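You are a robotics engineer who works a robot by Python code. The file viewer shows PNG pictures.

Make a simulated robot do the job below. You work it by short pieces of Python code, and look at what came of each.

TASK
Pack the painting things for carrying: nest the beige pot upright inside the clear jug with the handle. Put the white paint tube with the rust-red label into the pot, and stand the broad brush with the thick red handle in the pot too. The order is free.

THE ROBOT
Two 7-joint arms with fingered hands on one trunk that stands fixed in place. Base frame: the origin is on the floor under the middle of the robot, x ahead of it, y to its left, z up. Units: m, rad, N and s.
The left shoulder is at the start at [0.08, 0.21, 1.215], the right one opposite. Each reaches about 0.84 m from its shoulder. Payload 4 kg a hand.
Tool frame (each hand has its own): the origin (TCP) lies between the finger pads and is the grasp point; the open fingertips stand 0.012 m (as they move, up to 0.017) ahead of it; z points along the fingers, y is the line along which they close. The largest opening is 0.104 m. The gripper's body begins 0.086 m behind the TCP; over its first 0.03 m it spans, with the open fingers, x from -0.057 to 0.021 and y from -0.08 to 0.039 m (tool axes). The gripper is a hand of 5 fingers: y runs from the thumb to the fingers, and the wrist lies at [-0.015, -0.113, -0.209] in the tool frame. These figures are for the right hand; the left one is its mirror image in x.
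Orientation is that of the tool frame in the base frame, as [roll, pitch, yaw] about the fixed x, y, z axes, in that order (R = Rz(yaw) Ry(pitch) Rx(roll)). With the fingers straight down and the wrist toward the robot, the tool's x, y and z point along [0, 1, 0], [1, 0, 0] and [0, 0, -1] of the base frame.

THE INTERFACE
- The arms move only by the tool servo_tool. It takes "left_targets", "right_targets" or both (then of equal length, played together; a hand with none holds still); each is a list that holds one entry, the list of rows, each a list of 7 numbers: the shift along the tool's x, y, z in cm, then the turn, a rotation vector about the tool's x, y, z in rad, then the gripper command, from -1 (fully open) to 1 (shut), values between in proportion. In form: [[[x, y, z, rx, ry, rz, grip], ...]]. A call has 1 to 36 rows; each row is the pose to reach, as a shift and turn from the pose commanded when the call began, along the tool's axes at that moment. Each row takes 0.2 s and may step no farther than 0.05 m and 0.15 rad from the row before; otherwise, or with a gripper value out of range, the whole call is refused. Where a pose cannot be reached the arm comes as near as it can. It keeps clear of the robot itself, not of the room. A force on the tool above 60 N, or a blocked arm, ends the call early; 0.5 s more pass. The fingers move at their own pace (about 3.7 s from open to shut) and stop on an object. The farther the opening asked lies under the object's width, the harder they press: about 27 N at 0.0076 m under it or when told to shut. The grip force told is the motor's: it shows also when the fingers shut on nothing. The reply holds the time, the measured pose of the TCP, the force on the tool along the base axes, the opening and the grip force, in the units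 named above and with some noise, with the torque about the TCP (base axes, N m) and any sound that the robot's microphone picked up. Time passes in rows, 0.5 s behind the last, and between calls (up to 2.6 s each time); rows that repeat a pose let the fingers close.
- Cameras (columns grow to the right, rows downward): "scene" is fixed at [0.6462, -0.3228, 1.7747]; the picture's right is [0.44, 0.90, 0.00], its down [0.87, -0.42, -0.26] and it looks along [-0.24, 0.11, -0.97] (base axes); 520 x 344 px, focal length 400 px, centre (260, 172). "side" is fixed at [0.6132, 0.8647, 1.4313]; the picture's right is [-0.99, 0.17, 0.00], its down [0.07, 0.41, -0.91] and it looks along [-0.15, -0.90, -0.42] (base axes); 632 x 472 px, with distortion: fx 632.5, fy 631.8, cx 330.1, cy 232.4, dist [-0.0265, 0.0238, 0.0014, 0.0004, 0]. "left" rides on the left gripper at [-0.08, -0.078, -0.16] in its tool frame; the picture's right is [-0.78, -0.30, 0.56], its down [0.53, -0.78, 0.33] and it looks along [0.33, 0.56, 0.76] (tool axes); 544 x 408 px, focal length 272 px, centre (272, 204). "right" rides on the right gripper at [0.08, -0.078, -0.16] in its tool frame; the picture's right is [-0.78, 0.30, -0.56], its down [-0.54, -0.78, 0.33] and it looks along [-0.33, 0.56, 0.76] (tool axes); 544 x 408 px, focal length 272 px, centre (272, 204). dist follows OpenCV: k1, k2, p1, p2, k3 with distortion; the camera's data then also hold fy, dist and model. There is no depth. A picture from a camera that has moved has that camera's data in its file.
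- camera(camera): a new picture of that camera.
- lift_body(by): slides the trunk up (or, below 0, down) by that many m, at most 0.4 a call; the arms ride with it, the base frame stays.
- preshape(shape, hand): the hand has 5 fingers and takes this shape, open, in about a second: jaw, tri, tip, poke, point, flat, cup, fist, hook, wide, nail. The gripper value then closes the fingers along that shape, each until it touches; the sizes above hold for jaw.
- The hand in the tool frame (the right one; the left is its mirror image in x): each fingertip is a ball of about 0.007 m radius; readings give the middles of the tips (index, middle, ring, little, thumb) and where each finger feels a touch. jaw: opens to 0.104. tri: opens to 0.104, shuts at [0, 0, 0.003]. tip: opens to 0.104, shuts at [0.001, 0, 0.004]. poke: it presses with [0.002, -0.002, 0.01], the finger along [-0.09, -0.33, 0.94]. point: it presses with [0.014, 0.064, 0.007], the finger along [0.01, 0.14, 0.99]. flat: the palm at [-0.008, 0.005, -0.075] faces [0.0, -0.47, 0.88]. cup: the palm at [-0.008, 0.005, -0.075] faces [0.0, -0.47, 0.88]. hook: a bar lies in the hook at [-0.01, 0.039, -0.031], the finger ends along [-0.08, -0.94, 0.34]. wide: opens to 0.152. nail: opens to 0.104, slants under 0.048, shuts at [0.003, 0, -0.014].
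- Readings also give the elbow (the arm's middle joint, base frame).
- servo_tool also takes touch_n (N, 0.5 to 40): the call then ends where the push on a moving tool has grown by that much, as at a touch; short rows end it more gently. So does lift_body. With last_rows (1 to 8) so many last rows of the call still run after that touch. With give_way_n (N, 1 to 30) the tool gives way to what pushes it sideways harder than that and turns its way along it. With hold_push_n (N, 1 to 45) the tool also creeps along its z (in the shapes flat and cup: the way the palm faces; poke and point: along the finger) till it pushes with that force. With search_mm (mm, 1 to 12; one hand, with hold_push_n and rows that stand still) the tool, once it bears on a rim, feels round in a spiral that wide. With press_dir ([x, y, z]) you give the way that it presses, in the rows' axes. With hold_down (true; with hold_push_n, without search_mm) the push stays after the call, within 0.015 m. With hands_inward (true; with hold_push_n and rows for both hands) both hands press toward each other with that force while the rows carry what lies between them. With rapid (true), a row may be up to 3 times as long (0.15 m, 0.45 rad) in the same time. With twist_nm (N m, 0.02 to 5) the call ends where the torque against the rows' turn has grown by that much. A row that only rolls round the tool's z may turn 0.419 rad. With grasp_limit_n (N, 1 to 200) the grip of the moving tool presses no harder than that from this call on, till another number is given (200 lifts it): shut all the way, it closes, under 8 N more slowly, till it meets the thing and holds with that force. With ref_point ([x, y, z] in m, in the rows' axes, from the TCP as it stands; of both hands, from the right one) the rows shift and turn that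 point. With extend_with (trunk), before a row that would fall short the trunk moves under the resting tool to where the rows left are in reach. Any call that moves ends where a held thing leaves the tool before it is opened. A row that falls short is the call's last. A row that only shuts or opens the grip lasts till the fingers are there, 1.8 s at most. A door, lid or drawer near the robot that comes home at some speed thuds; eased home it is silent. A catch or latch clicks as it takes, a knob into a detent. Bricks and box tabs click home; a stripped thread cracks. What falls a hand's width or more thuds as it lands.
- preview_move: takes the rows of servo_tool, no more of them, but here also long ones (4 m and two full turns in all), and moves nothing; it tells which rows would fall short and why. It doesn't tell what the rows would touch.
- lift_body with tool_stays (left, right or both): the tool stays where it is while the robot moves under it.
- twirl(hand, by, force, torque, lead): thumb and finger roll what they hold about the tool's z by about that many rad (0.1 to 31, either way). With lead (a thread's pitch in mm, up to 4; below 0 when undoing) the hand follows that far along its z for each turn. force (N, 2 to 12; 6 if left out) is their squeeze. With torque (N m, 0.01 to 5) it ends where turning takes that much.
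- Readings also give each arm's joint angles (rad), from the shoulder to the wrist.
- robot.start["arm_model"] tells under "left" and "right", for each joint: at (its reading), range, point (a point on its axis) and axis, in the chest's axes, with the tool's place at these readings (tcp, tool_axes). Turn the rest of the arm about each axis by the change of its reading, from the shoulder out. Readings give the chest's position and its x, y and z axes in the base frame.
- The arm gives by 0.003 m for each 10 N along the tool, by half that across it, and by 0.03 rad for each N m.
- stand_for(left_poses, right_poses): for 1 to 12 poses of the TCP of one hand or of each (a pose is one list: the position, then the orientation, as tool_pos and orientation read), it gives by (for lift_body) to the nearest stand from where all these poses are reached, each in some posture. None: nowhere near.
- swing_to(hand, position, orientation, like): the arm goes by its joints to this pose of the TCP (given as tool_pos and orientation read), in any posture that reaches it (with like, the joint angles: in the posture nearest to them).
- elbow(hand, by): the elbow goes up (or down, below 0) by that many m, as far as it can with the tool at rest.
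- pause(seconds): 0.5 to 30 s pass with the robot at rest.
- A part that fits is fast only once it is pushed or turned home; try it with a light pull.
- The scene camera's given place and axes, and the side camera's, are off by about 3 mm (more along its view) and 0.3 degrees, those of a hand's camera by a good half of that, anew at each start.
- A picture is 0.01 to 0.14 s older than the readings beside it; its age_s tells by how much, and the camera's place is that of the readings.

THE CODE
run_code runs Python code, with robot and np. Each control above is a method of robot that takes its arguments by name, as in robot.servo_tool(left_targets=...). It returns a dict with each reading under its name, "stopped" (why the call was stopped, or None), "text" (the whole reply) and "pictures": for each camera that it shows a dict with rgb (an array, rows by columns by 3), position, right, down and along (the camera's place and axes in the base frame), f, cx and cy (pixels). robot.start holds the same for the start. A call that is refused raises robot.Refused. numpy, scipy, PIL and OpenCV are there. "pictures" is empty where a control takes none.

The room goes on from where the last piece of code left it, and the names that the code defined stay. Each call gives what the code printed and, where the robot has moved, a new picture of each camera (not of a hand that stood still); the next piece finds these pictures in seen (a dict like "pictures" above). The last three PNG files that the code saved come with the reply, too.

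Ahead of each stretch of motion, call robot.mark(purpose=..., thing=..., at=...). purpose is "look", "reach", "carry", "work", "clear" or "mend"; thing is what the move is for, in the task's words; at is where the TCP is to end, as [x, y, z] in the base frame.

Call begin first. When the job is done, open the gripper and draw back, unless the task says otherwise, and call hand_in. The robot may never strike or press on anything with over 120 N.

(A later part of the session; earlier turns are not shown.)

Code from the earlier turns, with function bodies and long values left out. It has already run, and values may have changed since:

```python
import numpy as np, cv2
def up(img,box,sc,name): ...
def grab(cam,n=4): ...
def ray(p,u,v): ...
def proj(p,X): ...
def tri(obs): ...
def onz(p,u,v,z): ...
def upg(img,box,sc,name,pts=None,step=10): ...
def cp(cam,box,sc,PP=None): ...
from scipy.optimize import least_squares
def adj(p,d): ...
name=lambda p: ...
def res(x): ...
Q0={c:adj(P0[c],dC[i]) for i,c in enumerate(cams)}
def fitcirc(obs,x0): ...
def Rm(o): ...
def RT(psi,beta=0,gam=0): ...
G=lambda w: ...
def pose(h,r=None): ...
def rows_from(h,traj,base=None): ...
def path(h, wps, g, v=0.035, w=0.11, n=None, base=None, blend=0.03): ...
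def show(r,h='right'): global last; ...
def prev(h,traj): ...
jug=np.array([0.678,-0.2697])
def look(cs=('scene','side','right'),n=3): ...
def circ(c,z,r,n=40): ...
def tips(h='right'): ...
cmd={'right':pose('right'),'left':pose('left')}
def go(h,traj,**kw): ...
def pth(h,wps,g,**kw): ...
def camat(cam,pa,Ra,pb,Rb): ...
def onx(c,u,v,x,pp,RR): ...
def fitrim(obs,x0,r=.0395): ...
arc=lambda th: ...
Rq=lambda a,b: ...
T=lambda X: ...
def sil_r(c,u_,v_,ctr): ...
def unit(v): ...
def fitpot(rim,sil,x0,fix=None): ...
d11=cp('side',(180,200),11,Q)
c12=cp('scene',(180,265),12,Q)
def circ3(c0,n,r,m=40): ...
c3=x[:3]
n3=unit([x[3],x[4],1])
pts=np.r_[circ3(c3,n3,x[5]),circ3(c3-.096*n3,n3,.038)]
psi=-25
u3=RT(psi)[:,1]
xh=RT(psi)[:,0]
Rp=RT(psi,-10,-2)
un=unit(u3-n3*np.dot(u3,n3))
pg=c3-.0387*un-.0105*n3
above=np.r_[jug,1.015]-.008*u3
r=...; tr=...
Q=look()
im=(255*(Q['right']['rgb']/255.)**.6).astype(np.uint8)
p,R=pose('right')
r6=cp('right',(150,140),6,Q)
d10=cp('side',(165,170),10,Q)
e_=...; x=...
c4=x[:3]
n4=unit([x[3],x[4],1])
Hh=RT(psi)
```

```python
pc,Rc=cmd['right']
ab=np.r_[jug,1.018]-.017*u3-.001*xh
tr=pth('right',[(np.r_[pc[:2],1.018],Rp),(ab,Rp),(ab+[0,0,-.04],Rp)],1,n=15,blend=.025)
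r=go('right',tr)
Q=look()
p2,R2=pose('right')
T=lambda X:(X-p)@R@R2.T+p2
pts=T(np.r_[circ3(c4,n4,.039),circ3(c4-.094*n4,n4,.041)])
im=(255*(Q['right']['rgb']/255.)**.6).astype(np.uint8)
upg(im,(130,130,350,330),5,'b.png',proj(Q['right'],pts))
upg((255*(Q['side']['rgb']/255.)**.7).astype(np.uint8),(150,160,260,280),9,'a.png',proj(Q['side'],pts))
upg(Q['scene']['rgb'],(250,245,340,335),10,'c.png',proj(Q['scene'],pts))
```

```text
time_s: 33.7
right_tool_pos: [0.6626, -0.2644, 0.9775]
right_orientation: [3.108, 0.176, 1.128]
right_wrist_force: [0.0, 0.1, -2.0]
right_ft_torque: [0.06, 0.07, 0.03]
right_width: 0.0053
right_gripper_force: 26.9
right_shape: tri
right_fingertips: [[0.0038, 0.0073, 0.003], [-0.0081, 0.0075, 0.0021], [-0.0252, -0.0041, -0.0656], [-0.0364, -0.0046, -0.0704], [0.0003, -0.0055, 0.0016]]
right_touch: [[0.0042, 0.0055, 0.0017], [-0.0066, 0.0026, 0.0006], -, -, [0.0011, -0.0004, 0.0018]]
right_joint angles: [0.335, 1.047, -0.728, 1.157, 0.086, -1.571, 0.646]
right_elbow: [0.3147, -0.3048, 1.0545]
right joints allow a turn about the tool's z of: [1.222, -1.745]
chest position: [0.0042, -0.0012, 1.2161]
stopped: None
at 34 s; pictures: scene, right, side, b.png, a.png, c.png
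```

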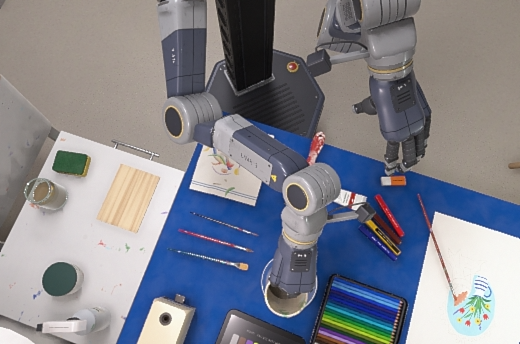

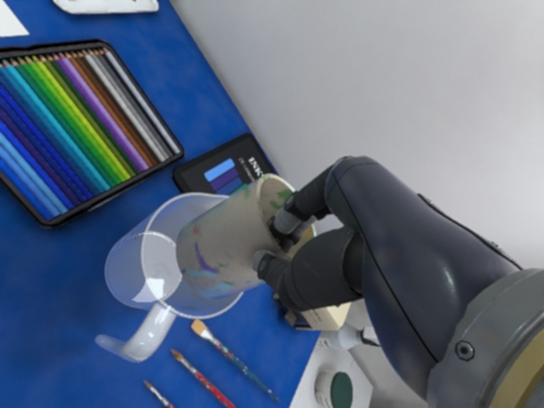

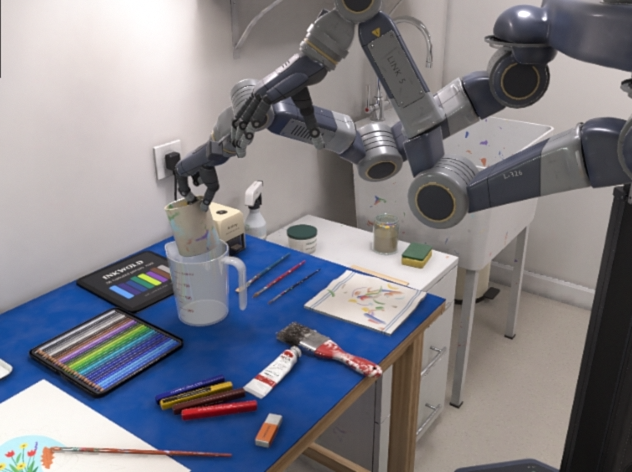

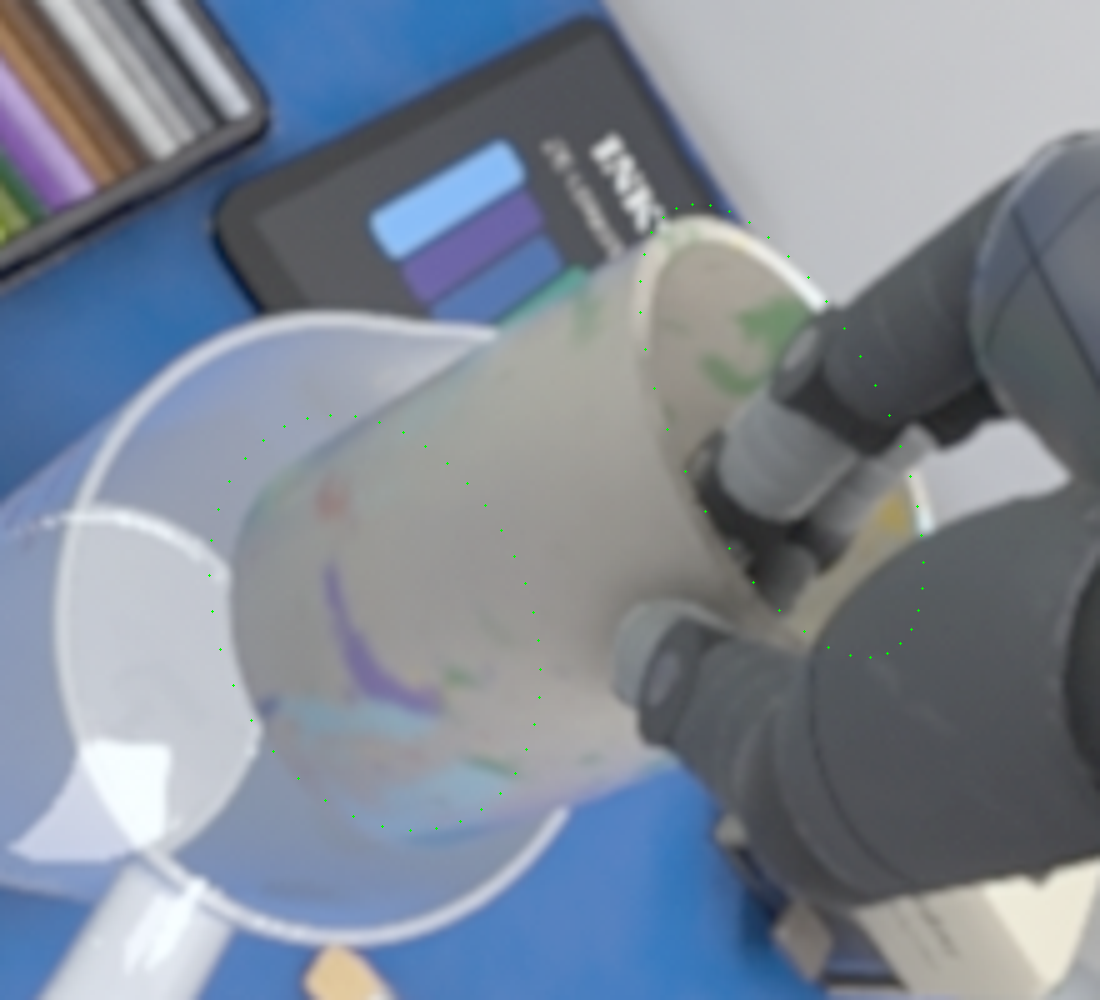

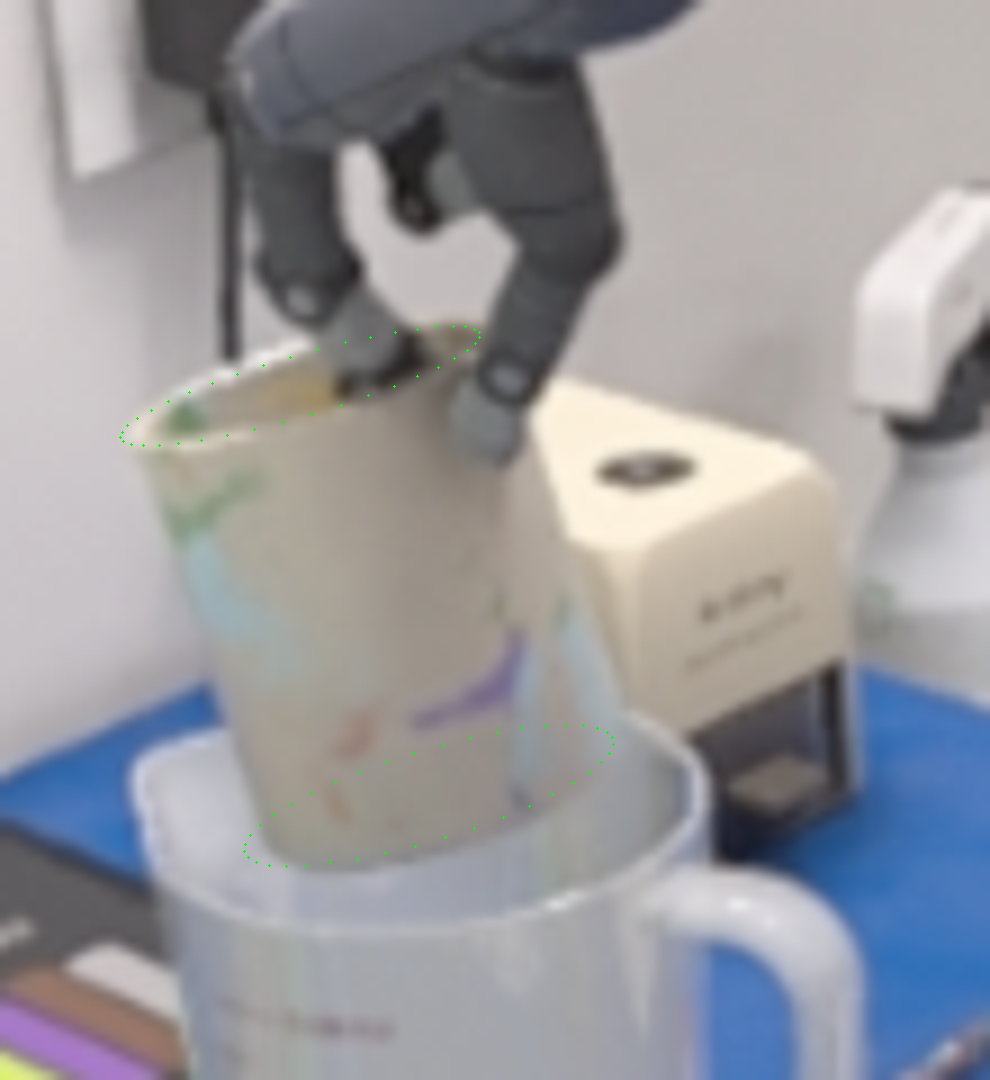

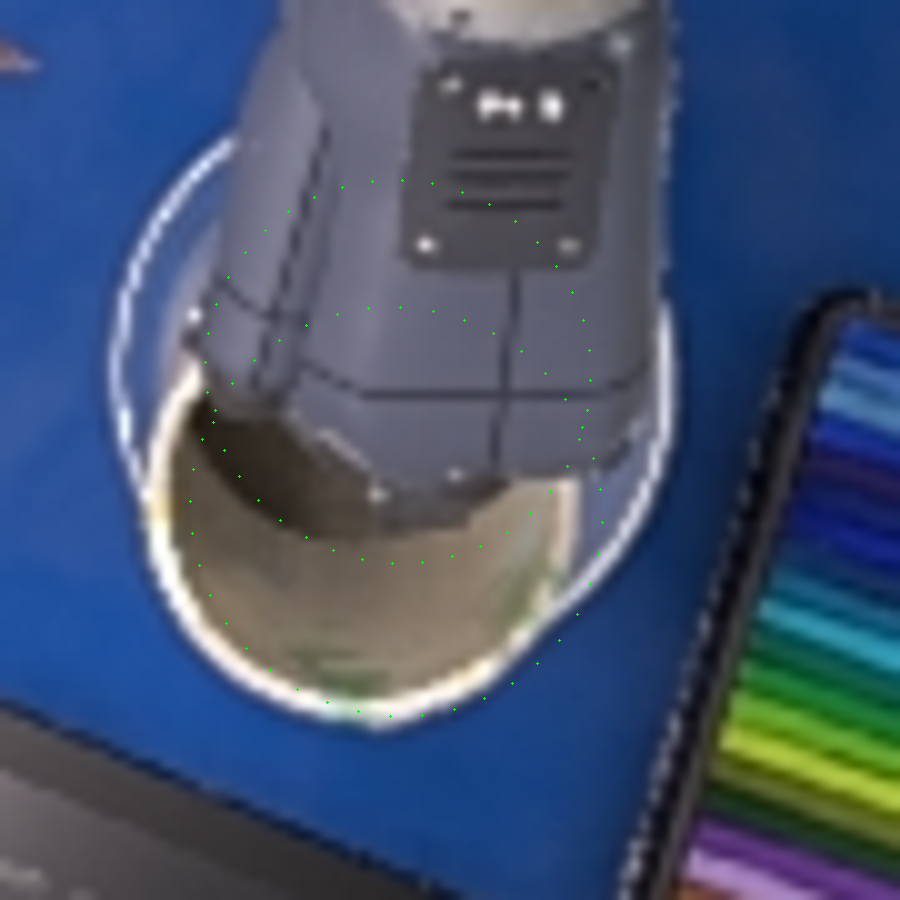

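```python
p,R=pose('right')
r5=cp('right',(130,130),5,Q);d9=cp('side',(150,160),9,Q);c10=cp('scene',(250,245),10,Q)
x,e_=fitpot([r5(642,310),r5(660,248),r5(700,225),r5(760,250),r5(820,300),r5(655,400),r5(915,480),r5(928,520),r5(715,525),r5(775,610),d9(130,435),d9(210,440),d9(310,413),d9(230,378),d9(290,352),c10(158,510),c10(200,635),c10(370,713),c10(490,668),c10(568,520),c10(190,385)],
 [r5(610,263),r5(520,322),r5(420,387),r5(320,450),r5(650,772),r5(580,797),r5(500,828),d9(150,500),d9(205,650),d9(245,770),d9(555,530),d9(610,670)],[.70,-.29,.975,.25,-.18],fix=(.039,.041,0));print(x,e_)
c4=x[:3];n4=unit([x[3],x[4],1])
print('tilt',np.degrees(np.arccos(n4[2])),'az',np.degrees(np.arctan2(n4[1],n4[0])))
print('depth of tips',(c4-tips())@n4)
print('rim c',(c4-p)@Hh,'bottom c',(c4-.096*n4-p)@Hh)
from scipy.optimize import minimize
PP=np.concatenate([circ3(c4-t*n4,n4,.041) for t in np.linspace(.002,.092,16)])-p
Rj=lambda z:.0482+.0092*(z-.742)/.142
thumb=np.array([[0,-.013,.008],[0,-.0215,-.011],[0,-.0235,-.018],[0,-.029,-.027],[0,-.034,-.036],[0,-.0406,-.044],[0,-.041,-.06]])
def clr(xy,z,pts):
    W=pts+np.r_[xy,z];m=W[:,2]<.885
    return np.min(Rj(W[m,2])-np.linalg.norm(W[m,:2]-jug,axis=1)) if m.any() else 1
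for z in(.96,.93,.90,.88,.87,.86,.85):
    s=minimize(lambda xy:-clr(xy,z,PP),jug-.025*u3[:2],method='Nelder-Mead',options=dict(xatol=1e-5,fatol=1e-6))
    print(z,s.x,(np.r_[s.x-jug,0]@Hh)[:2],round(-s.fun,4),'low',round(PP[:,2].min()+z-.004,4),[round(clr(s.x,z,thumb@RT(psi,-10,g_).T),4) for g_ in(-2,4,10)])
```

```text
[ 0.6955 -0.2918  0.9757  0.225  -0.1725] [ 1.5  1.5  1.1 -0.4 -0.   1.1 -0.7 -0.3 -0.2 -0.3  1.  -0.8 -1.6  0.
  1.   0.6  0.9 -0.3 -1.1 -0.7  1.9  0.8  0.2 -0.4 -0.7 -1.1 -1.2 -1.
 -0.8 -1.7 -1.6 -1.9  0.3]
tilt 15.82843843168589 az -37.47063354450336
depth of tips [ 0.0114  0.0078 -0.0554 -0.0622  0.0131]
rim c [-0.0109  0.0414  0.0018] bottom c [-0.0052  0.0159  0.0942]
0.96 [ 0.6624 -0.2556] [ 0.0062 -0.0201] 0.0145 low 0.8545 [1, 1, 1]
0.93 [ 0.6599 -0.2537] [ 0.0068 -0.0232] 0.0094 low 0.8245 [1, 1, 1]
0.9 [ 0.6574 -0.2518] [ 0.0075 -0.0263] 0.0043 low 0.7945 [1, 1, 1]
0.88 [ 0.6569 -0.2514] [ 0.0077 -0.0269] 0.0024 low 0.7745 [np.float64(0.0165), np.float64(0.0158), np.float64(0.0153)]
0.87 [ 0.6569 -0.2514] [ 0.0077 -0.0269] 0.0017 low 0.7645 [np.float64(0.0075), np.float64(0.0088), np.float64(0.0103)]
0.86 [ 0.6569 -0.2514] [ 0.0077 -0.0269] 0.0011 low 0.7545 [np.float64(0.0048), np.float64(0.0068), np.float64(0.0091)]
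0.85 [ 0.6569 -0.2514] [ 0.0077 -0.0269] 0.0004 low 0.7445 [np.float64(-0.0062), np.float64(0.0017), np.float64(0.0049)]
at 34 s; pictures: none, as the robot has not moved
```

```python
tr=pth('right',[([.6615,-.255,.955],Rp),([.657,-.2513,.897],Rp),([.6568,-.2512,.868],Rp)],1,n=9,blend=.01)
r=go('right',tr)
Rf=RT(psi,-10,8)
if not r['stopped']:
    tr=pth('right',[([.6560,-.2508,.843],Rf)],1,n=6)
    r=go('right',tr,touch_n=3.5)
Q=look()
im=(255*(Q['right']['rgb']/255.)**.6).astype(np.uint8)
pts=np.r_[circ(jug,.8843,.0586),circ(jug,.742,.0484)]
upg(im,(130,100,390,380),4,'b.png',proj(Q['right'],pts))
upg((255*(Q['side']['rgb']/255.)**.9).astype(np.uint8),(150,200,260,335),8,'a.png',proj(Q['side'],pts))
upg(Q['scene']['rgb'],(250,235,340,325),10,'c.png',proj(Q['scene'],pts))
```

```text
time_s: 36.0
right_tool_pos: [0.6572, -0.2528, 0.8669]
right_orientation: [3.109, 0.175, 1.128]
right_wrist_force: [1.1, -0.4, -2.4]
right_ft_torque: [0.01, 0.06, 0.0]
right_width: 0.0045
right_gripper_force: 26.9
right_shape: tri
right_fingertips: [[0.0054, 0.0075, 0.0037], [-0.0069, 0.0047, -0.0002], [-0.0252, -0.0041, -0.0656], [-0.0364, -0.0046, -0.0704], [0.0041, -0.0052, 0.0009]]
right_touch: [[0.0058, 0.0058, 0.0007], [-0.0058, 0.0014, -0.0001], -, -, [0.0015, -0.0005, 0.0018]]
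right_joint angles: [0.33, 0.866, -0.801, 1.073, -0.01, -1.356, 0.763]
right_elbow: [0.2821, -0.2942, 1.0111]
right joints allow a turn about the tool's z of: [1.047, -1.745]
chest position: [0.0041, -0.0013, 1.2164]
stopped: None
time_s: 37.8
right_tool_pos: [0.6548, -0.251, 0.8502]
right_orientation: [-3.023, 0.172, 1.154]
right_wrist_force: [-0.3, -0.1, -1.3]
right_ft_torque: [-0.02, -0.04, -0.04]
right_width: 0.0042
right_gripper_force: 27.2
right_shape: tri
right_fingertips: [[0.007, 0.0071, 0.0027], [-0.009, 0.007, 0.002], [-0.0252, -0.0041, -0.0656], [-0.0364, -0.0046, -0.0704], [0.0002, -0.0057, 0.001]]
right_touch: [[0.0079, 0.0033, 0.0025], [-0.0086, 0.0018, 0.0017], -, -, [-0.0002, -0.0013, 0.0019]]
right_joint angles: [0.279, 0.934, -0.742, 0.908, 0.112, -1.367, 0.679]
right_elbow: [0.3017, -0.2857, 1.0246]
right joints allow a turn about the tool's z of: [0.873, -1.396]
chest position: [0.0042, -0.0012, 1.2164]
stopped in row 6 (right hand): the force on the tool changed by as much as was asked; the commanded pose now lies on the row's line, as far along as the tool got
stopped: stopped in row 6 (right hand): the force on the tool changed by as much as was asked; the commanded pose now lies on the row's line, as far along as the tool got
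at 38 s; pictures: scene, right, side, b.png, a.png, c.png
```

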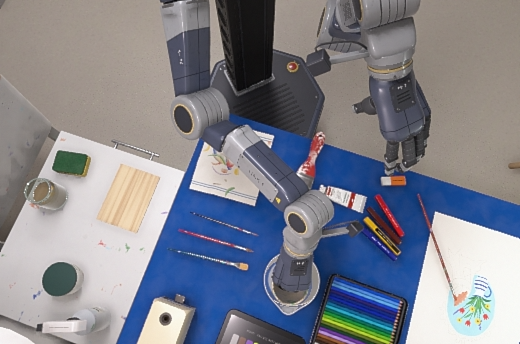

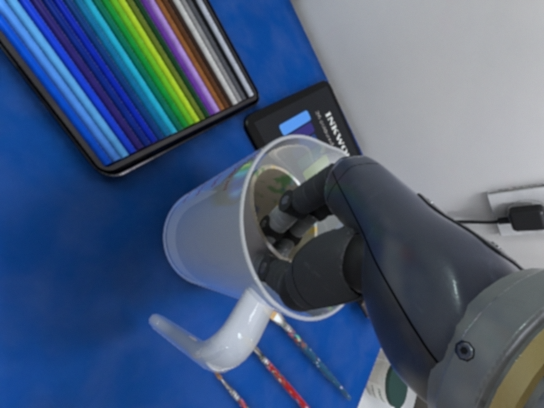

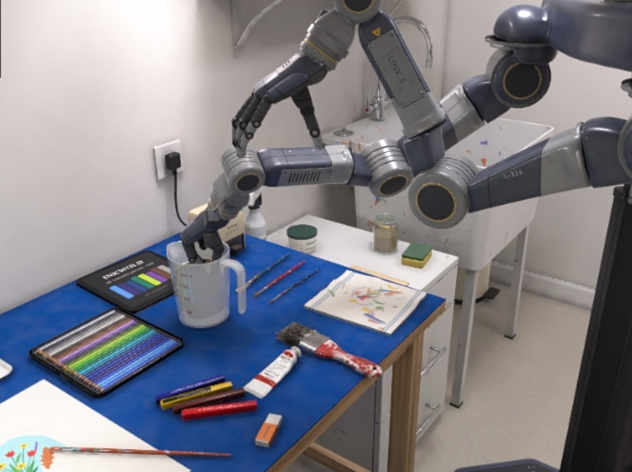

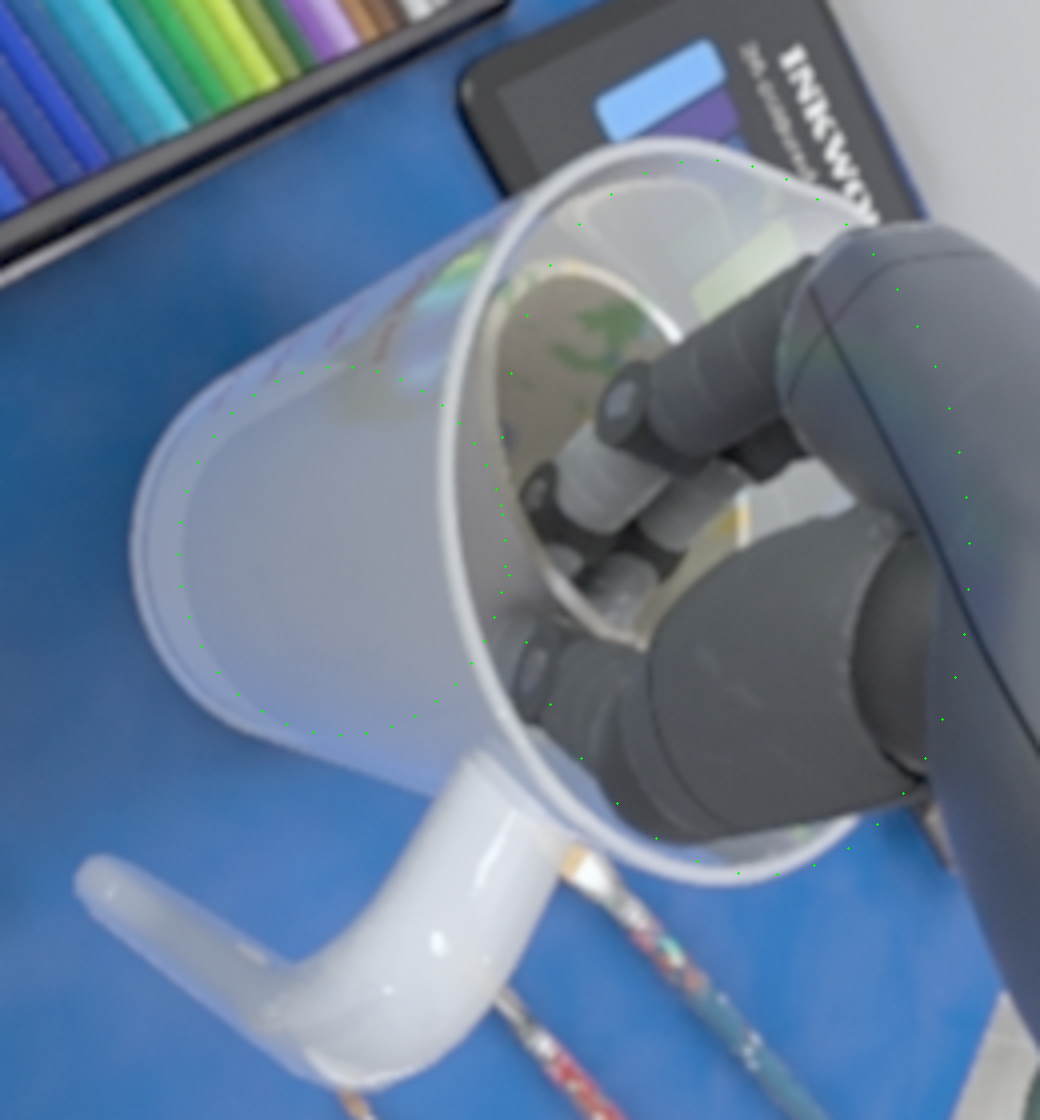

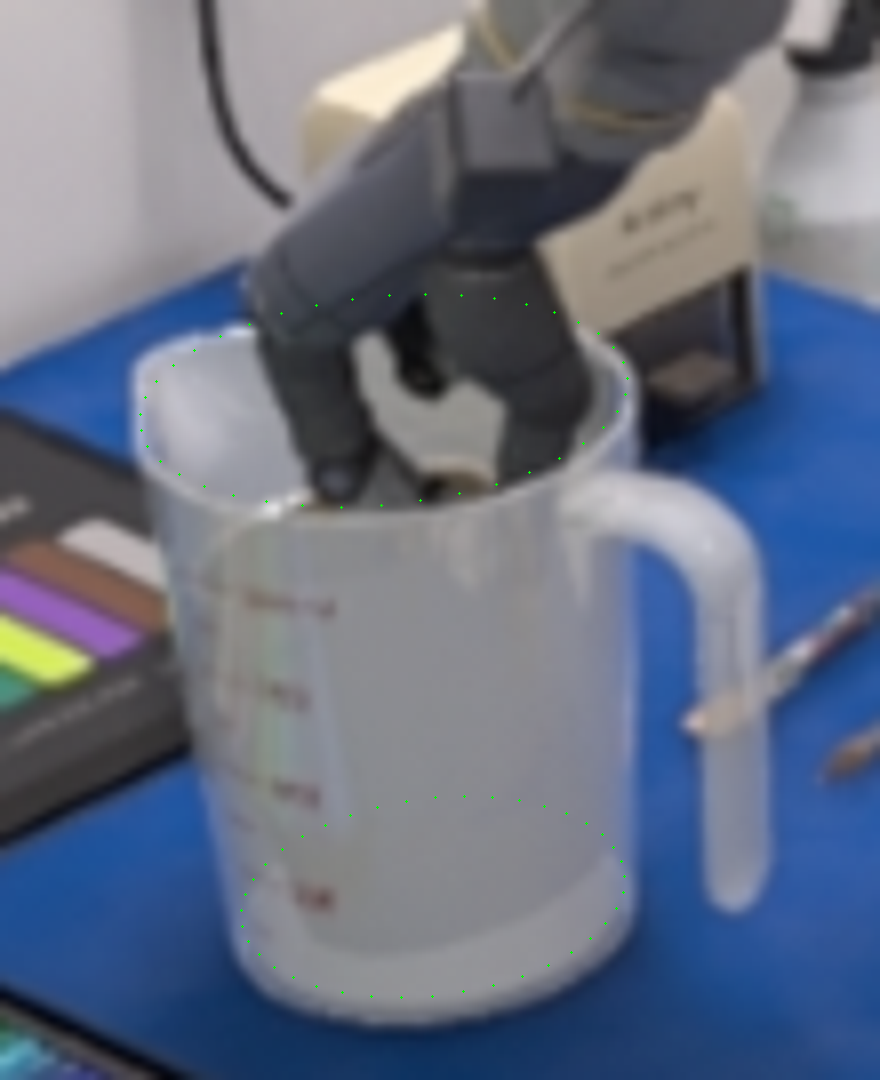

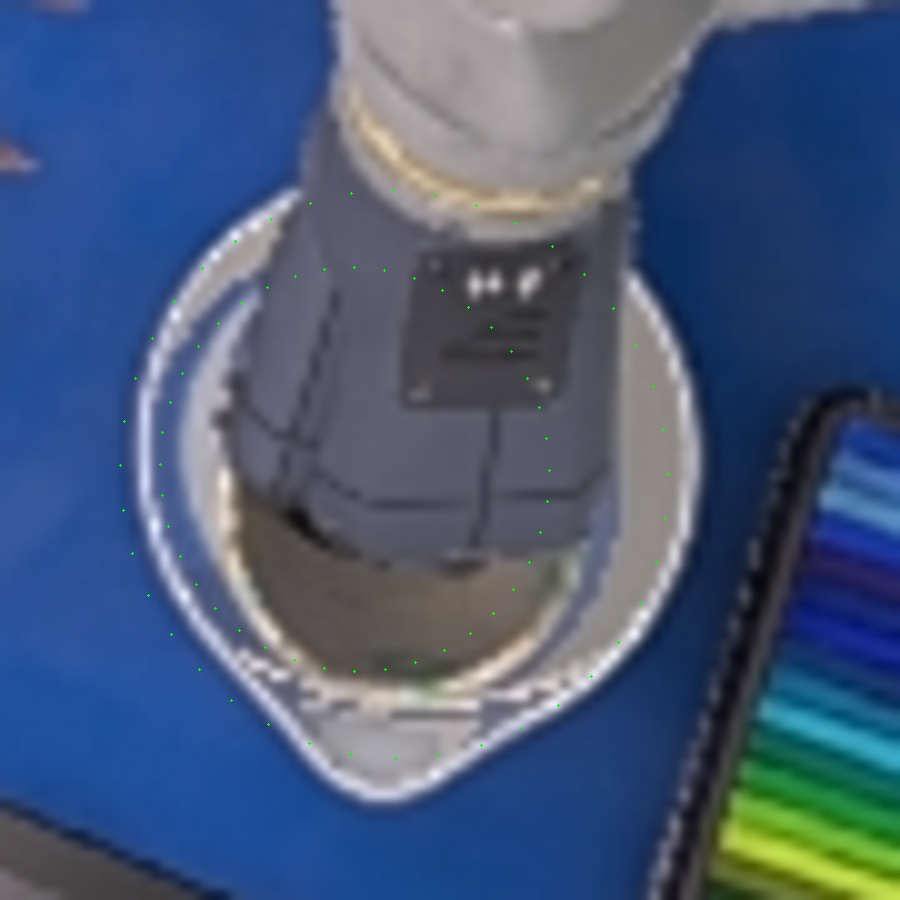

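```python
pc,Rc=cmd['right']
nd=np.array([np.cos(np.radians(146)),np.sin(np.radians(146)),0])
Rf=RT(psi,-11,19)
tr=pth('right',[(pc+.011*nd+[0,0,-.014],Rf)],1,n=6)
r=go('right',tr,touch_n=9)
Q=look()
im=(255*(Q['right']['rgb']/255.)**.6).astype(np.uint8)
upg(im,(130,100,390,380),4,'b.png',proj(Q['right'],pts))
upg((255*(Q['side']['rgb']/255.)**.9).astype(np.uint8),(150,200,260,335),8,'a.png',proj(Q['side'],pts))
upg(Q['scene']['rgb'],(250,235,340,325),10,'c.png',proj(Q['scene'],pts))
```

```text
time_s: 39.7
right_tool_pos: [0.6493, -0.244, 0.8388]
right_orientation: [-2.802, 0.181, 1.195]
right_wrist_force: [1.3, 1.4, 1.3]
right_ft_torque: [-0.02, -0.2, 0.08]
right_width: 0.0018
right_gripper_force: 26.7
right_shape: tri
right_fingertips: [[0.0084, 0.004, 0.0032], [-0.009, 0.007, 0.002], [-0.0252, -0.0041, -0.0656], [-0.0364, -0.0046, -0.0704], [0.0002, -0.0082, 0.0017]]
right_touch: [[0.0089, 0.0009, 0.0024], [-0.0132, 0.0034, 0.0103], -, -, [0.0001, -0.0045, 0.0009]]
right_joint angles: [0.185, 1.065, -0.665, 0.618, 0.255, -1.407, 0.555]
right_elbow: [0.3273, -0.2693, 1.0557]
right joints allow a turn about the tool's z of: [0.524, -1.047]
chest position: [0.0039, -0.0007, 1.2164]
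stopped: None
at 40 s; pictures: scene, right, side, b.png, a.png, c.png
```

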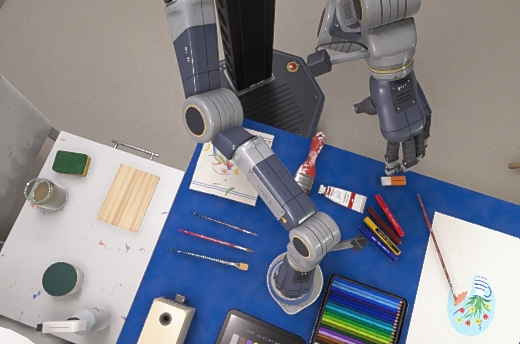

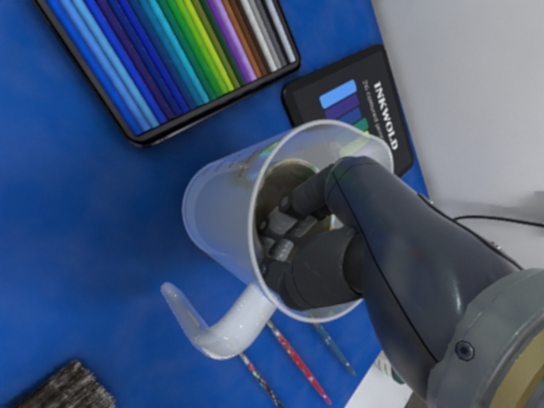

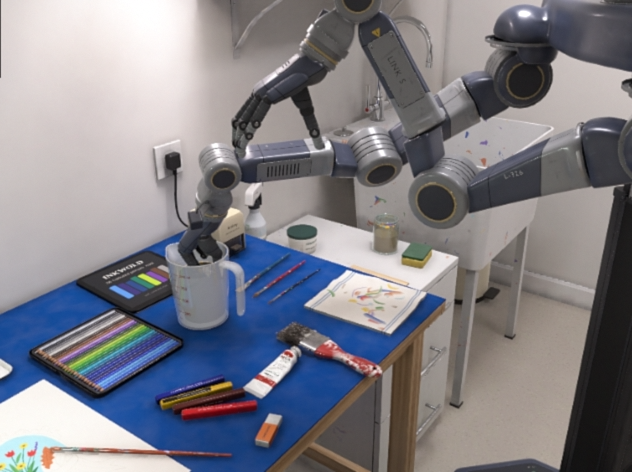

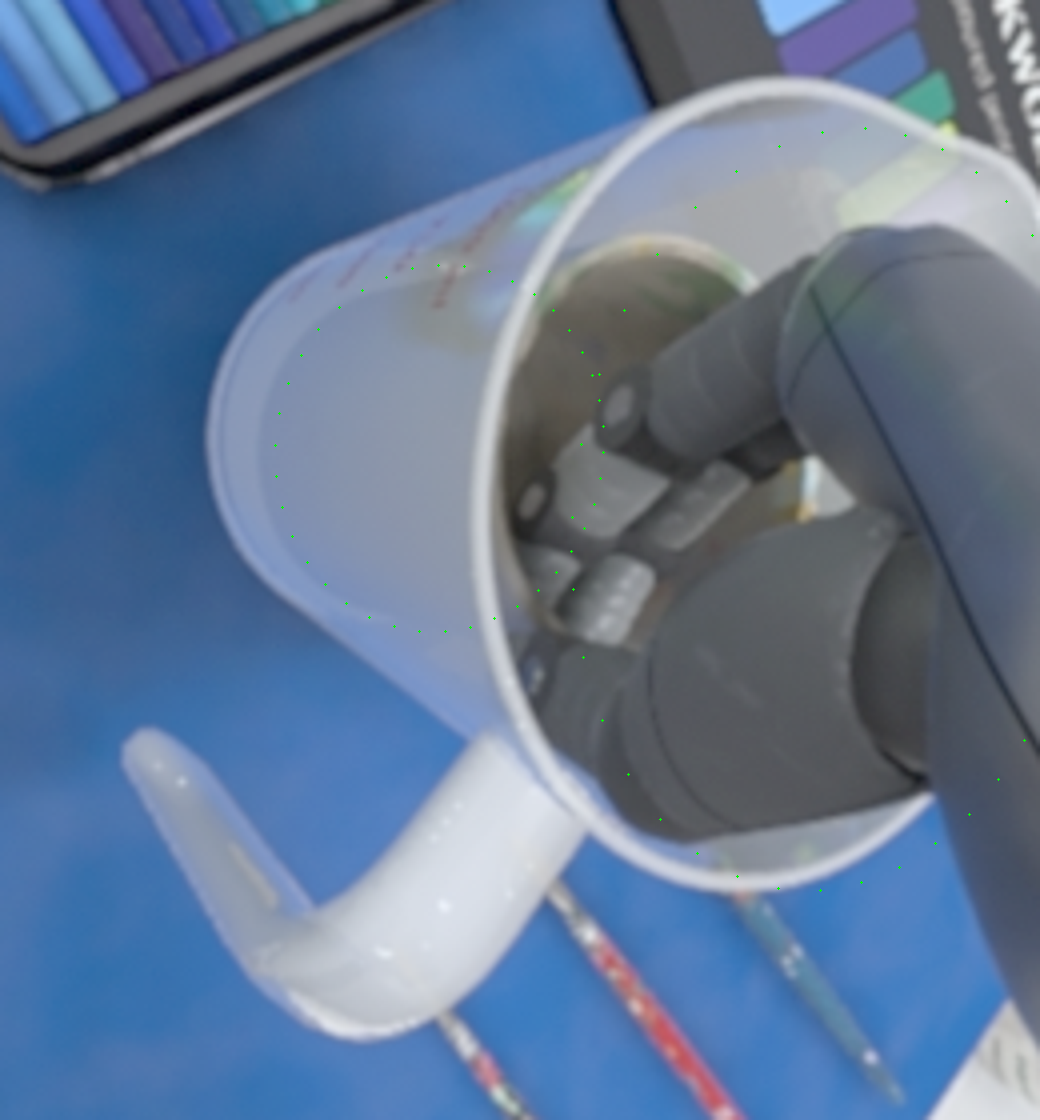

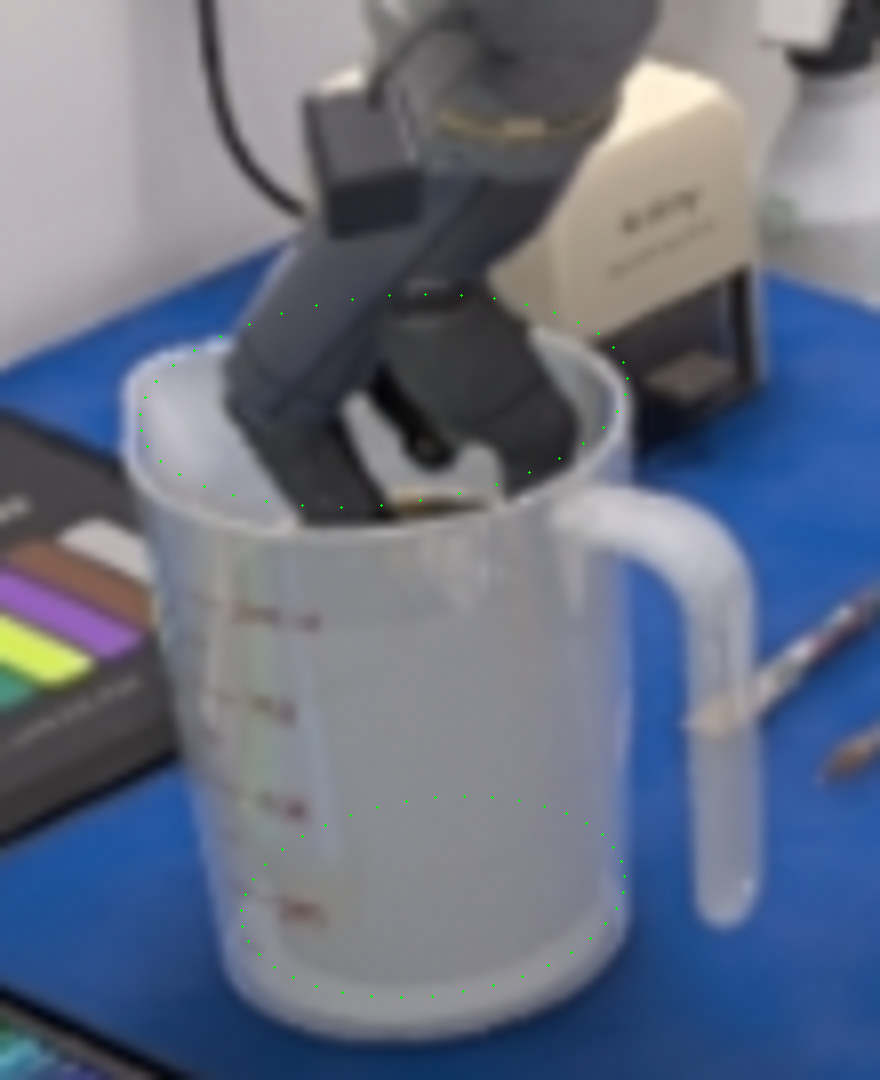

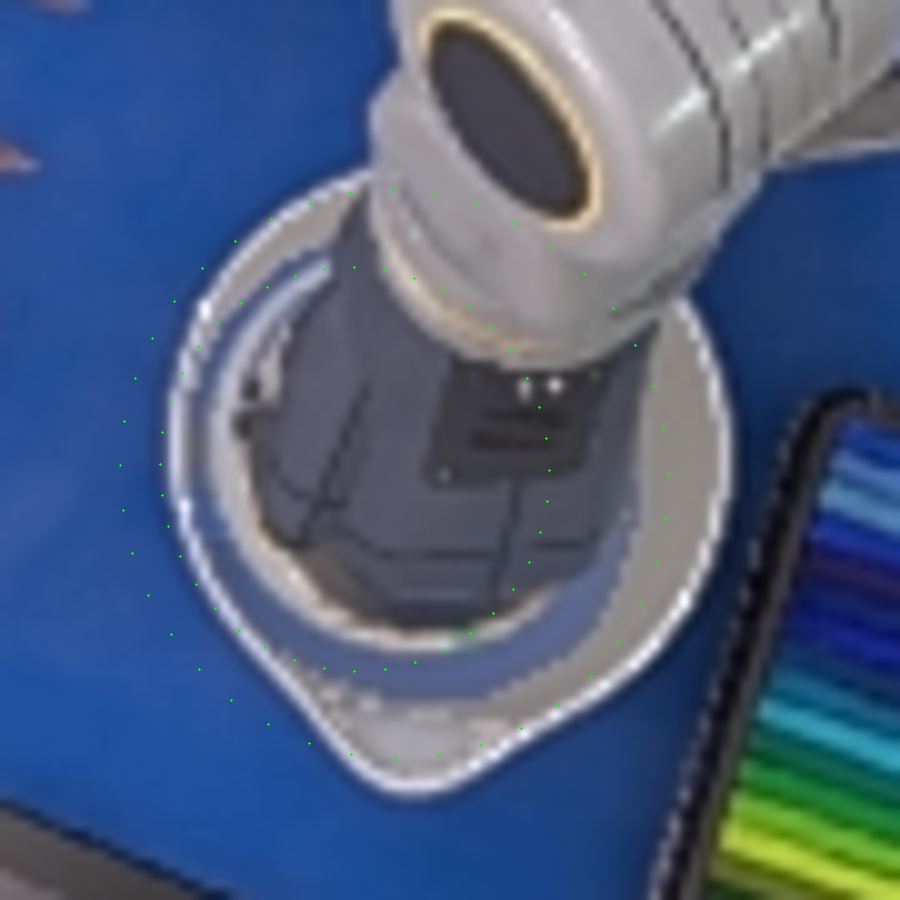

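```python
Lq=cp('left',(290,220),5,Q0);Cq=cp('scene',(270,120),8,Q0);Dq=cp('side',(230,310),7,Q0)
for n,a_,b_,z in[('crimp far',(332,238),(742,745),.742),('crimp near',(299,344),(779,620),.742),('sh far',(600,350),(441,612),.752),('sh near',(583,430),(466,526),.752),('cap far',(648,370),(386,584),.752),('cap near',(632,444),(408,518),.752),('band far',(414,268),(637,704),.746),('band near',(384,376),(670,584),.746),('mid far',(520,310),(530,662),.749),('mid near',(495,415),(560,547),.749),
   ('ferr l0',(696,510),(356,458),.747),('ferr l1',(727,398),(330,562),.747),('ferr r0',(872,580),(222,408),.747),('ferr r1',(905,460),(178,505),.747),('neck l',(697,680),(375,305),.747),('neck r',(772,705),(306,285),.747),('h l',(625,860),(437,180),.747),('h r',(745,880),(345,145),.747)]:
    print(n,onz(*Lq(*a_),z),onz(*Cq(*b_),z))
print('h end',onz(*Cq(412,90),.747))
```

```text
crimp far [ 0.6132 -0.0114  0.742 ] [ 0.6135 -0.0115  0.742 ]
crimp near [0.5816 0.0207 0.742 ] [0.5829 0.0201 0.742 ]
sh far [ 0.5321 -0.0809  0.752 ] [ 0.5329 -0.0805  0.752 ]
sh near [ 0.5111 -0.0617  0.752 ] [ 0.5113 -0.0595  0.752 ]
cap far [ 0.5201 -0.0914  0.752 ] [ 0.5168 -0.0922  0.752 ]
cap near [ 0.5011 -0.0738  0.752 ] [ 0.5006 -0.0752  0.752 ]
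band far [ 0.5871 -0.0358  0.746 ] [ 0.587  -0.0366  0.746 ]
band near [ 0.5562 -0.0056  0.746 ] [ 0.557  -0.0073  0.746 ]
mid far [ 0.556  -0.0634  0.749 ] [ 0.5598 -0.0618  0.749 ]
mid near [ 0.5273 -0.0366  0.749 ] [ 0.5306 -0.0344  0.749 ]
ferr l0 [ 0.4762 -0.0802  0.747 ] [ 0.4743 -0.0798  0.747 ]
ferr l1 [ 0.503  -0.1082  0.747 ] [ 0.5016 -0.104   0.747 ]
ferr r0 [ 0.4411 -0.1151  0.747 ] [ 0.4396 -0.1116  0.747 ]
ferr r1 [ 0.4675 -0.1434  0.747 ] [ 0.4626 -0.1399  0.747 ]
neck l [ 0.4322 -0.0526  0.747 ] [ 0.4304 -0.0491  0.747 ]
neck r [ 0.4196 -0.0691  0.747 ] [ 0.414  -0.0666  0.747 ]
h l [ 0.3942 -0.0044  0.747 ] [ 0.4007 -0.0093  0.747 ]
h r [ 0.3808 -0.0352  0.747 ] [ 0.3758 -0.0314  0.747 ]
h end [ 0.3684 -0.0015  0.747 ]
at 40 s; pictures: none, as the robot has not moved
```

```python
pc,Rc=cmd['right']
td=unit([.076,.0752,0]);tsh=np.array([.522,-.0707,0])
pt=tsh+.018*td+[0,0,.7555];Rt=RT(-45.3,24,0)
up_=pc+.008*u3+[0,0,.088]
tr1=[(pc,Rc,G(.012))]*2+pth('right',[(pc+.003*u3+[0,0,.02],Rc),(up_,Rc)],G(.012),n=7,blend=.008)
tr2=path('right',[([.57,-.125,.93],RT(-40,12,6)),(pt+[0,0,.085],Rt),(pt+[0,0,.04],Rt)],G(.056),n=13,base=(up_,Rc))
print(robot.preview_move(right_targets=[rows_from('right',tr1+tr2+[(pt,Rt,0)],cmd['right'])])['text'])
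robot.mark(purpose='clear',thing='beige pot',at=[float(v) for v in up_])
r=go('right',tr1)
Qb=look()
if not r['stopped'] and 'right_touch' not in r:
    robot.mark(purpose='reach',thing='white paint tube with the rust-red label',at=[float(v) for v in pt])
    r=go('right',tr2)
Q=look()
upg((255*(Qb['right']['rgb']/255.)**.7).astype(np.uint8),(100,100,390,380),4,'b.png')
upg(Q['side']['rgb'],(150,220,400,420),5,'a.png',proj(Q['side'],tips()))
tp=np.array([[.6133,-.0114,.742],[.582,.0204,.742],[.5325,-.0807,.752],[.5112,-.0606,.752],[.51,-.083,.752],pt])
upg(Q['right']['rgb'],(100,120,390,380),4,'c.png',proj(Q['right'],np.r_[tp,tips()]))
```

```text
every row is in reach
right fingertips at the last pose, as now bent (base frame): [[0.546, -0.055, 0.756], [0.536, -0.068, 0.75], [0.498, -0.089, 0.806], [0.488, -0.098, 0.806], [0.531, -0.051, 0.754]]
time_s: 42.7
right_tool_pos: [0.6542, -0.2487, 0.9227]
right_orientation: [-2.799, 0.179, 1.195]
right_wrist_force: [-0.4, 0.5, 0.5]
right_ft_torque: [0.01, 0.01, -0.02]
right_width: 0.0126
right_gripper_force: 0.0
right_shape: tri
right_fingertips: [[0.0085, 0.0135, 0.0037], [-0.0087, 0.0131, 0.0035], [-0.0238, -0.0075, -0.0547], [-0.0364, -0.0084, -0.0613], [0.0013, -0.0142, 0.0031]]
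right_joint angles: [0.199, 1.18, -0.625, 0.696, 0.272, -1.588, 0.51]
right_elbow: [0.344, -0.2739, 1.0872]
right joints allow a turn about the tool's z of: [0.524, -1.047]
chest position: [0.0039, -0.001, 1.2165]
stopped: None
time_s: 45.6
right_tool_pos: [0.5349, -0.0554, 0.7966]
right_orientation: [-3.13, -0.413, 0.773]
right_wrist_force: [0.5, 0.3, -0.2]
right_ft_torque: [0.0, -0.04, -0.02]
right_width: 0.055
right_gripper_force: 0.1
right_shape: tri
right_fingertips: [[0.0085, 0.0351, 0.004], [-0.0092, 0.0355, 0.0038], [-0.0238, -0.0075, -0.0547], [-0.0364, -0.0084, -0.0613], [0.0002, -0.0365, 0.0035]]
right_joint angles: [0.14, 0.323, -0.826, 1.478, -0.391, -1.292, 1.674]
right_elbow: [0.1601, -0.2371, 0.9271]
right joints allow a turn about the tool's z of: [1.92, -4.538]
chest position: [0.0036, -0.0014, 1.2157]
stopped: None
at 46 s; pictures: scene, right, side, b.png, a.png, c.png
```

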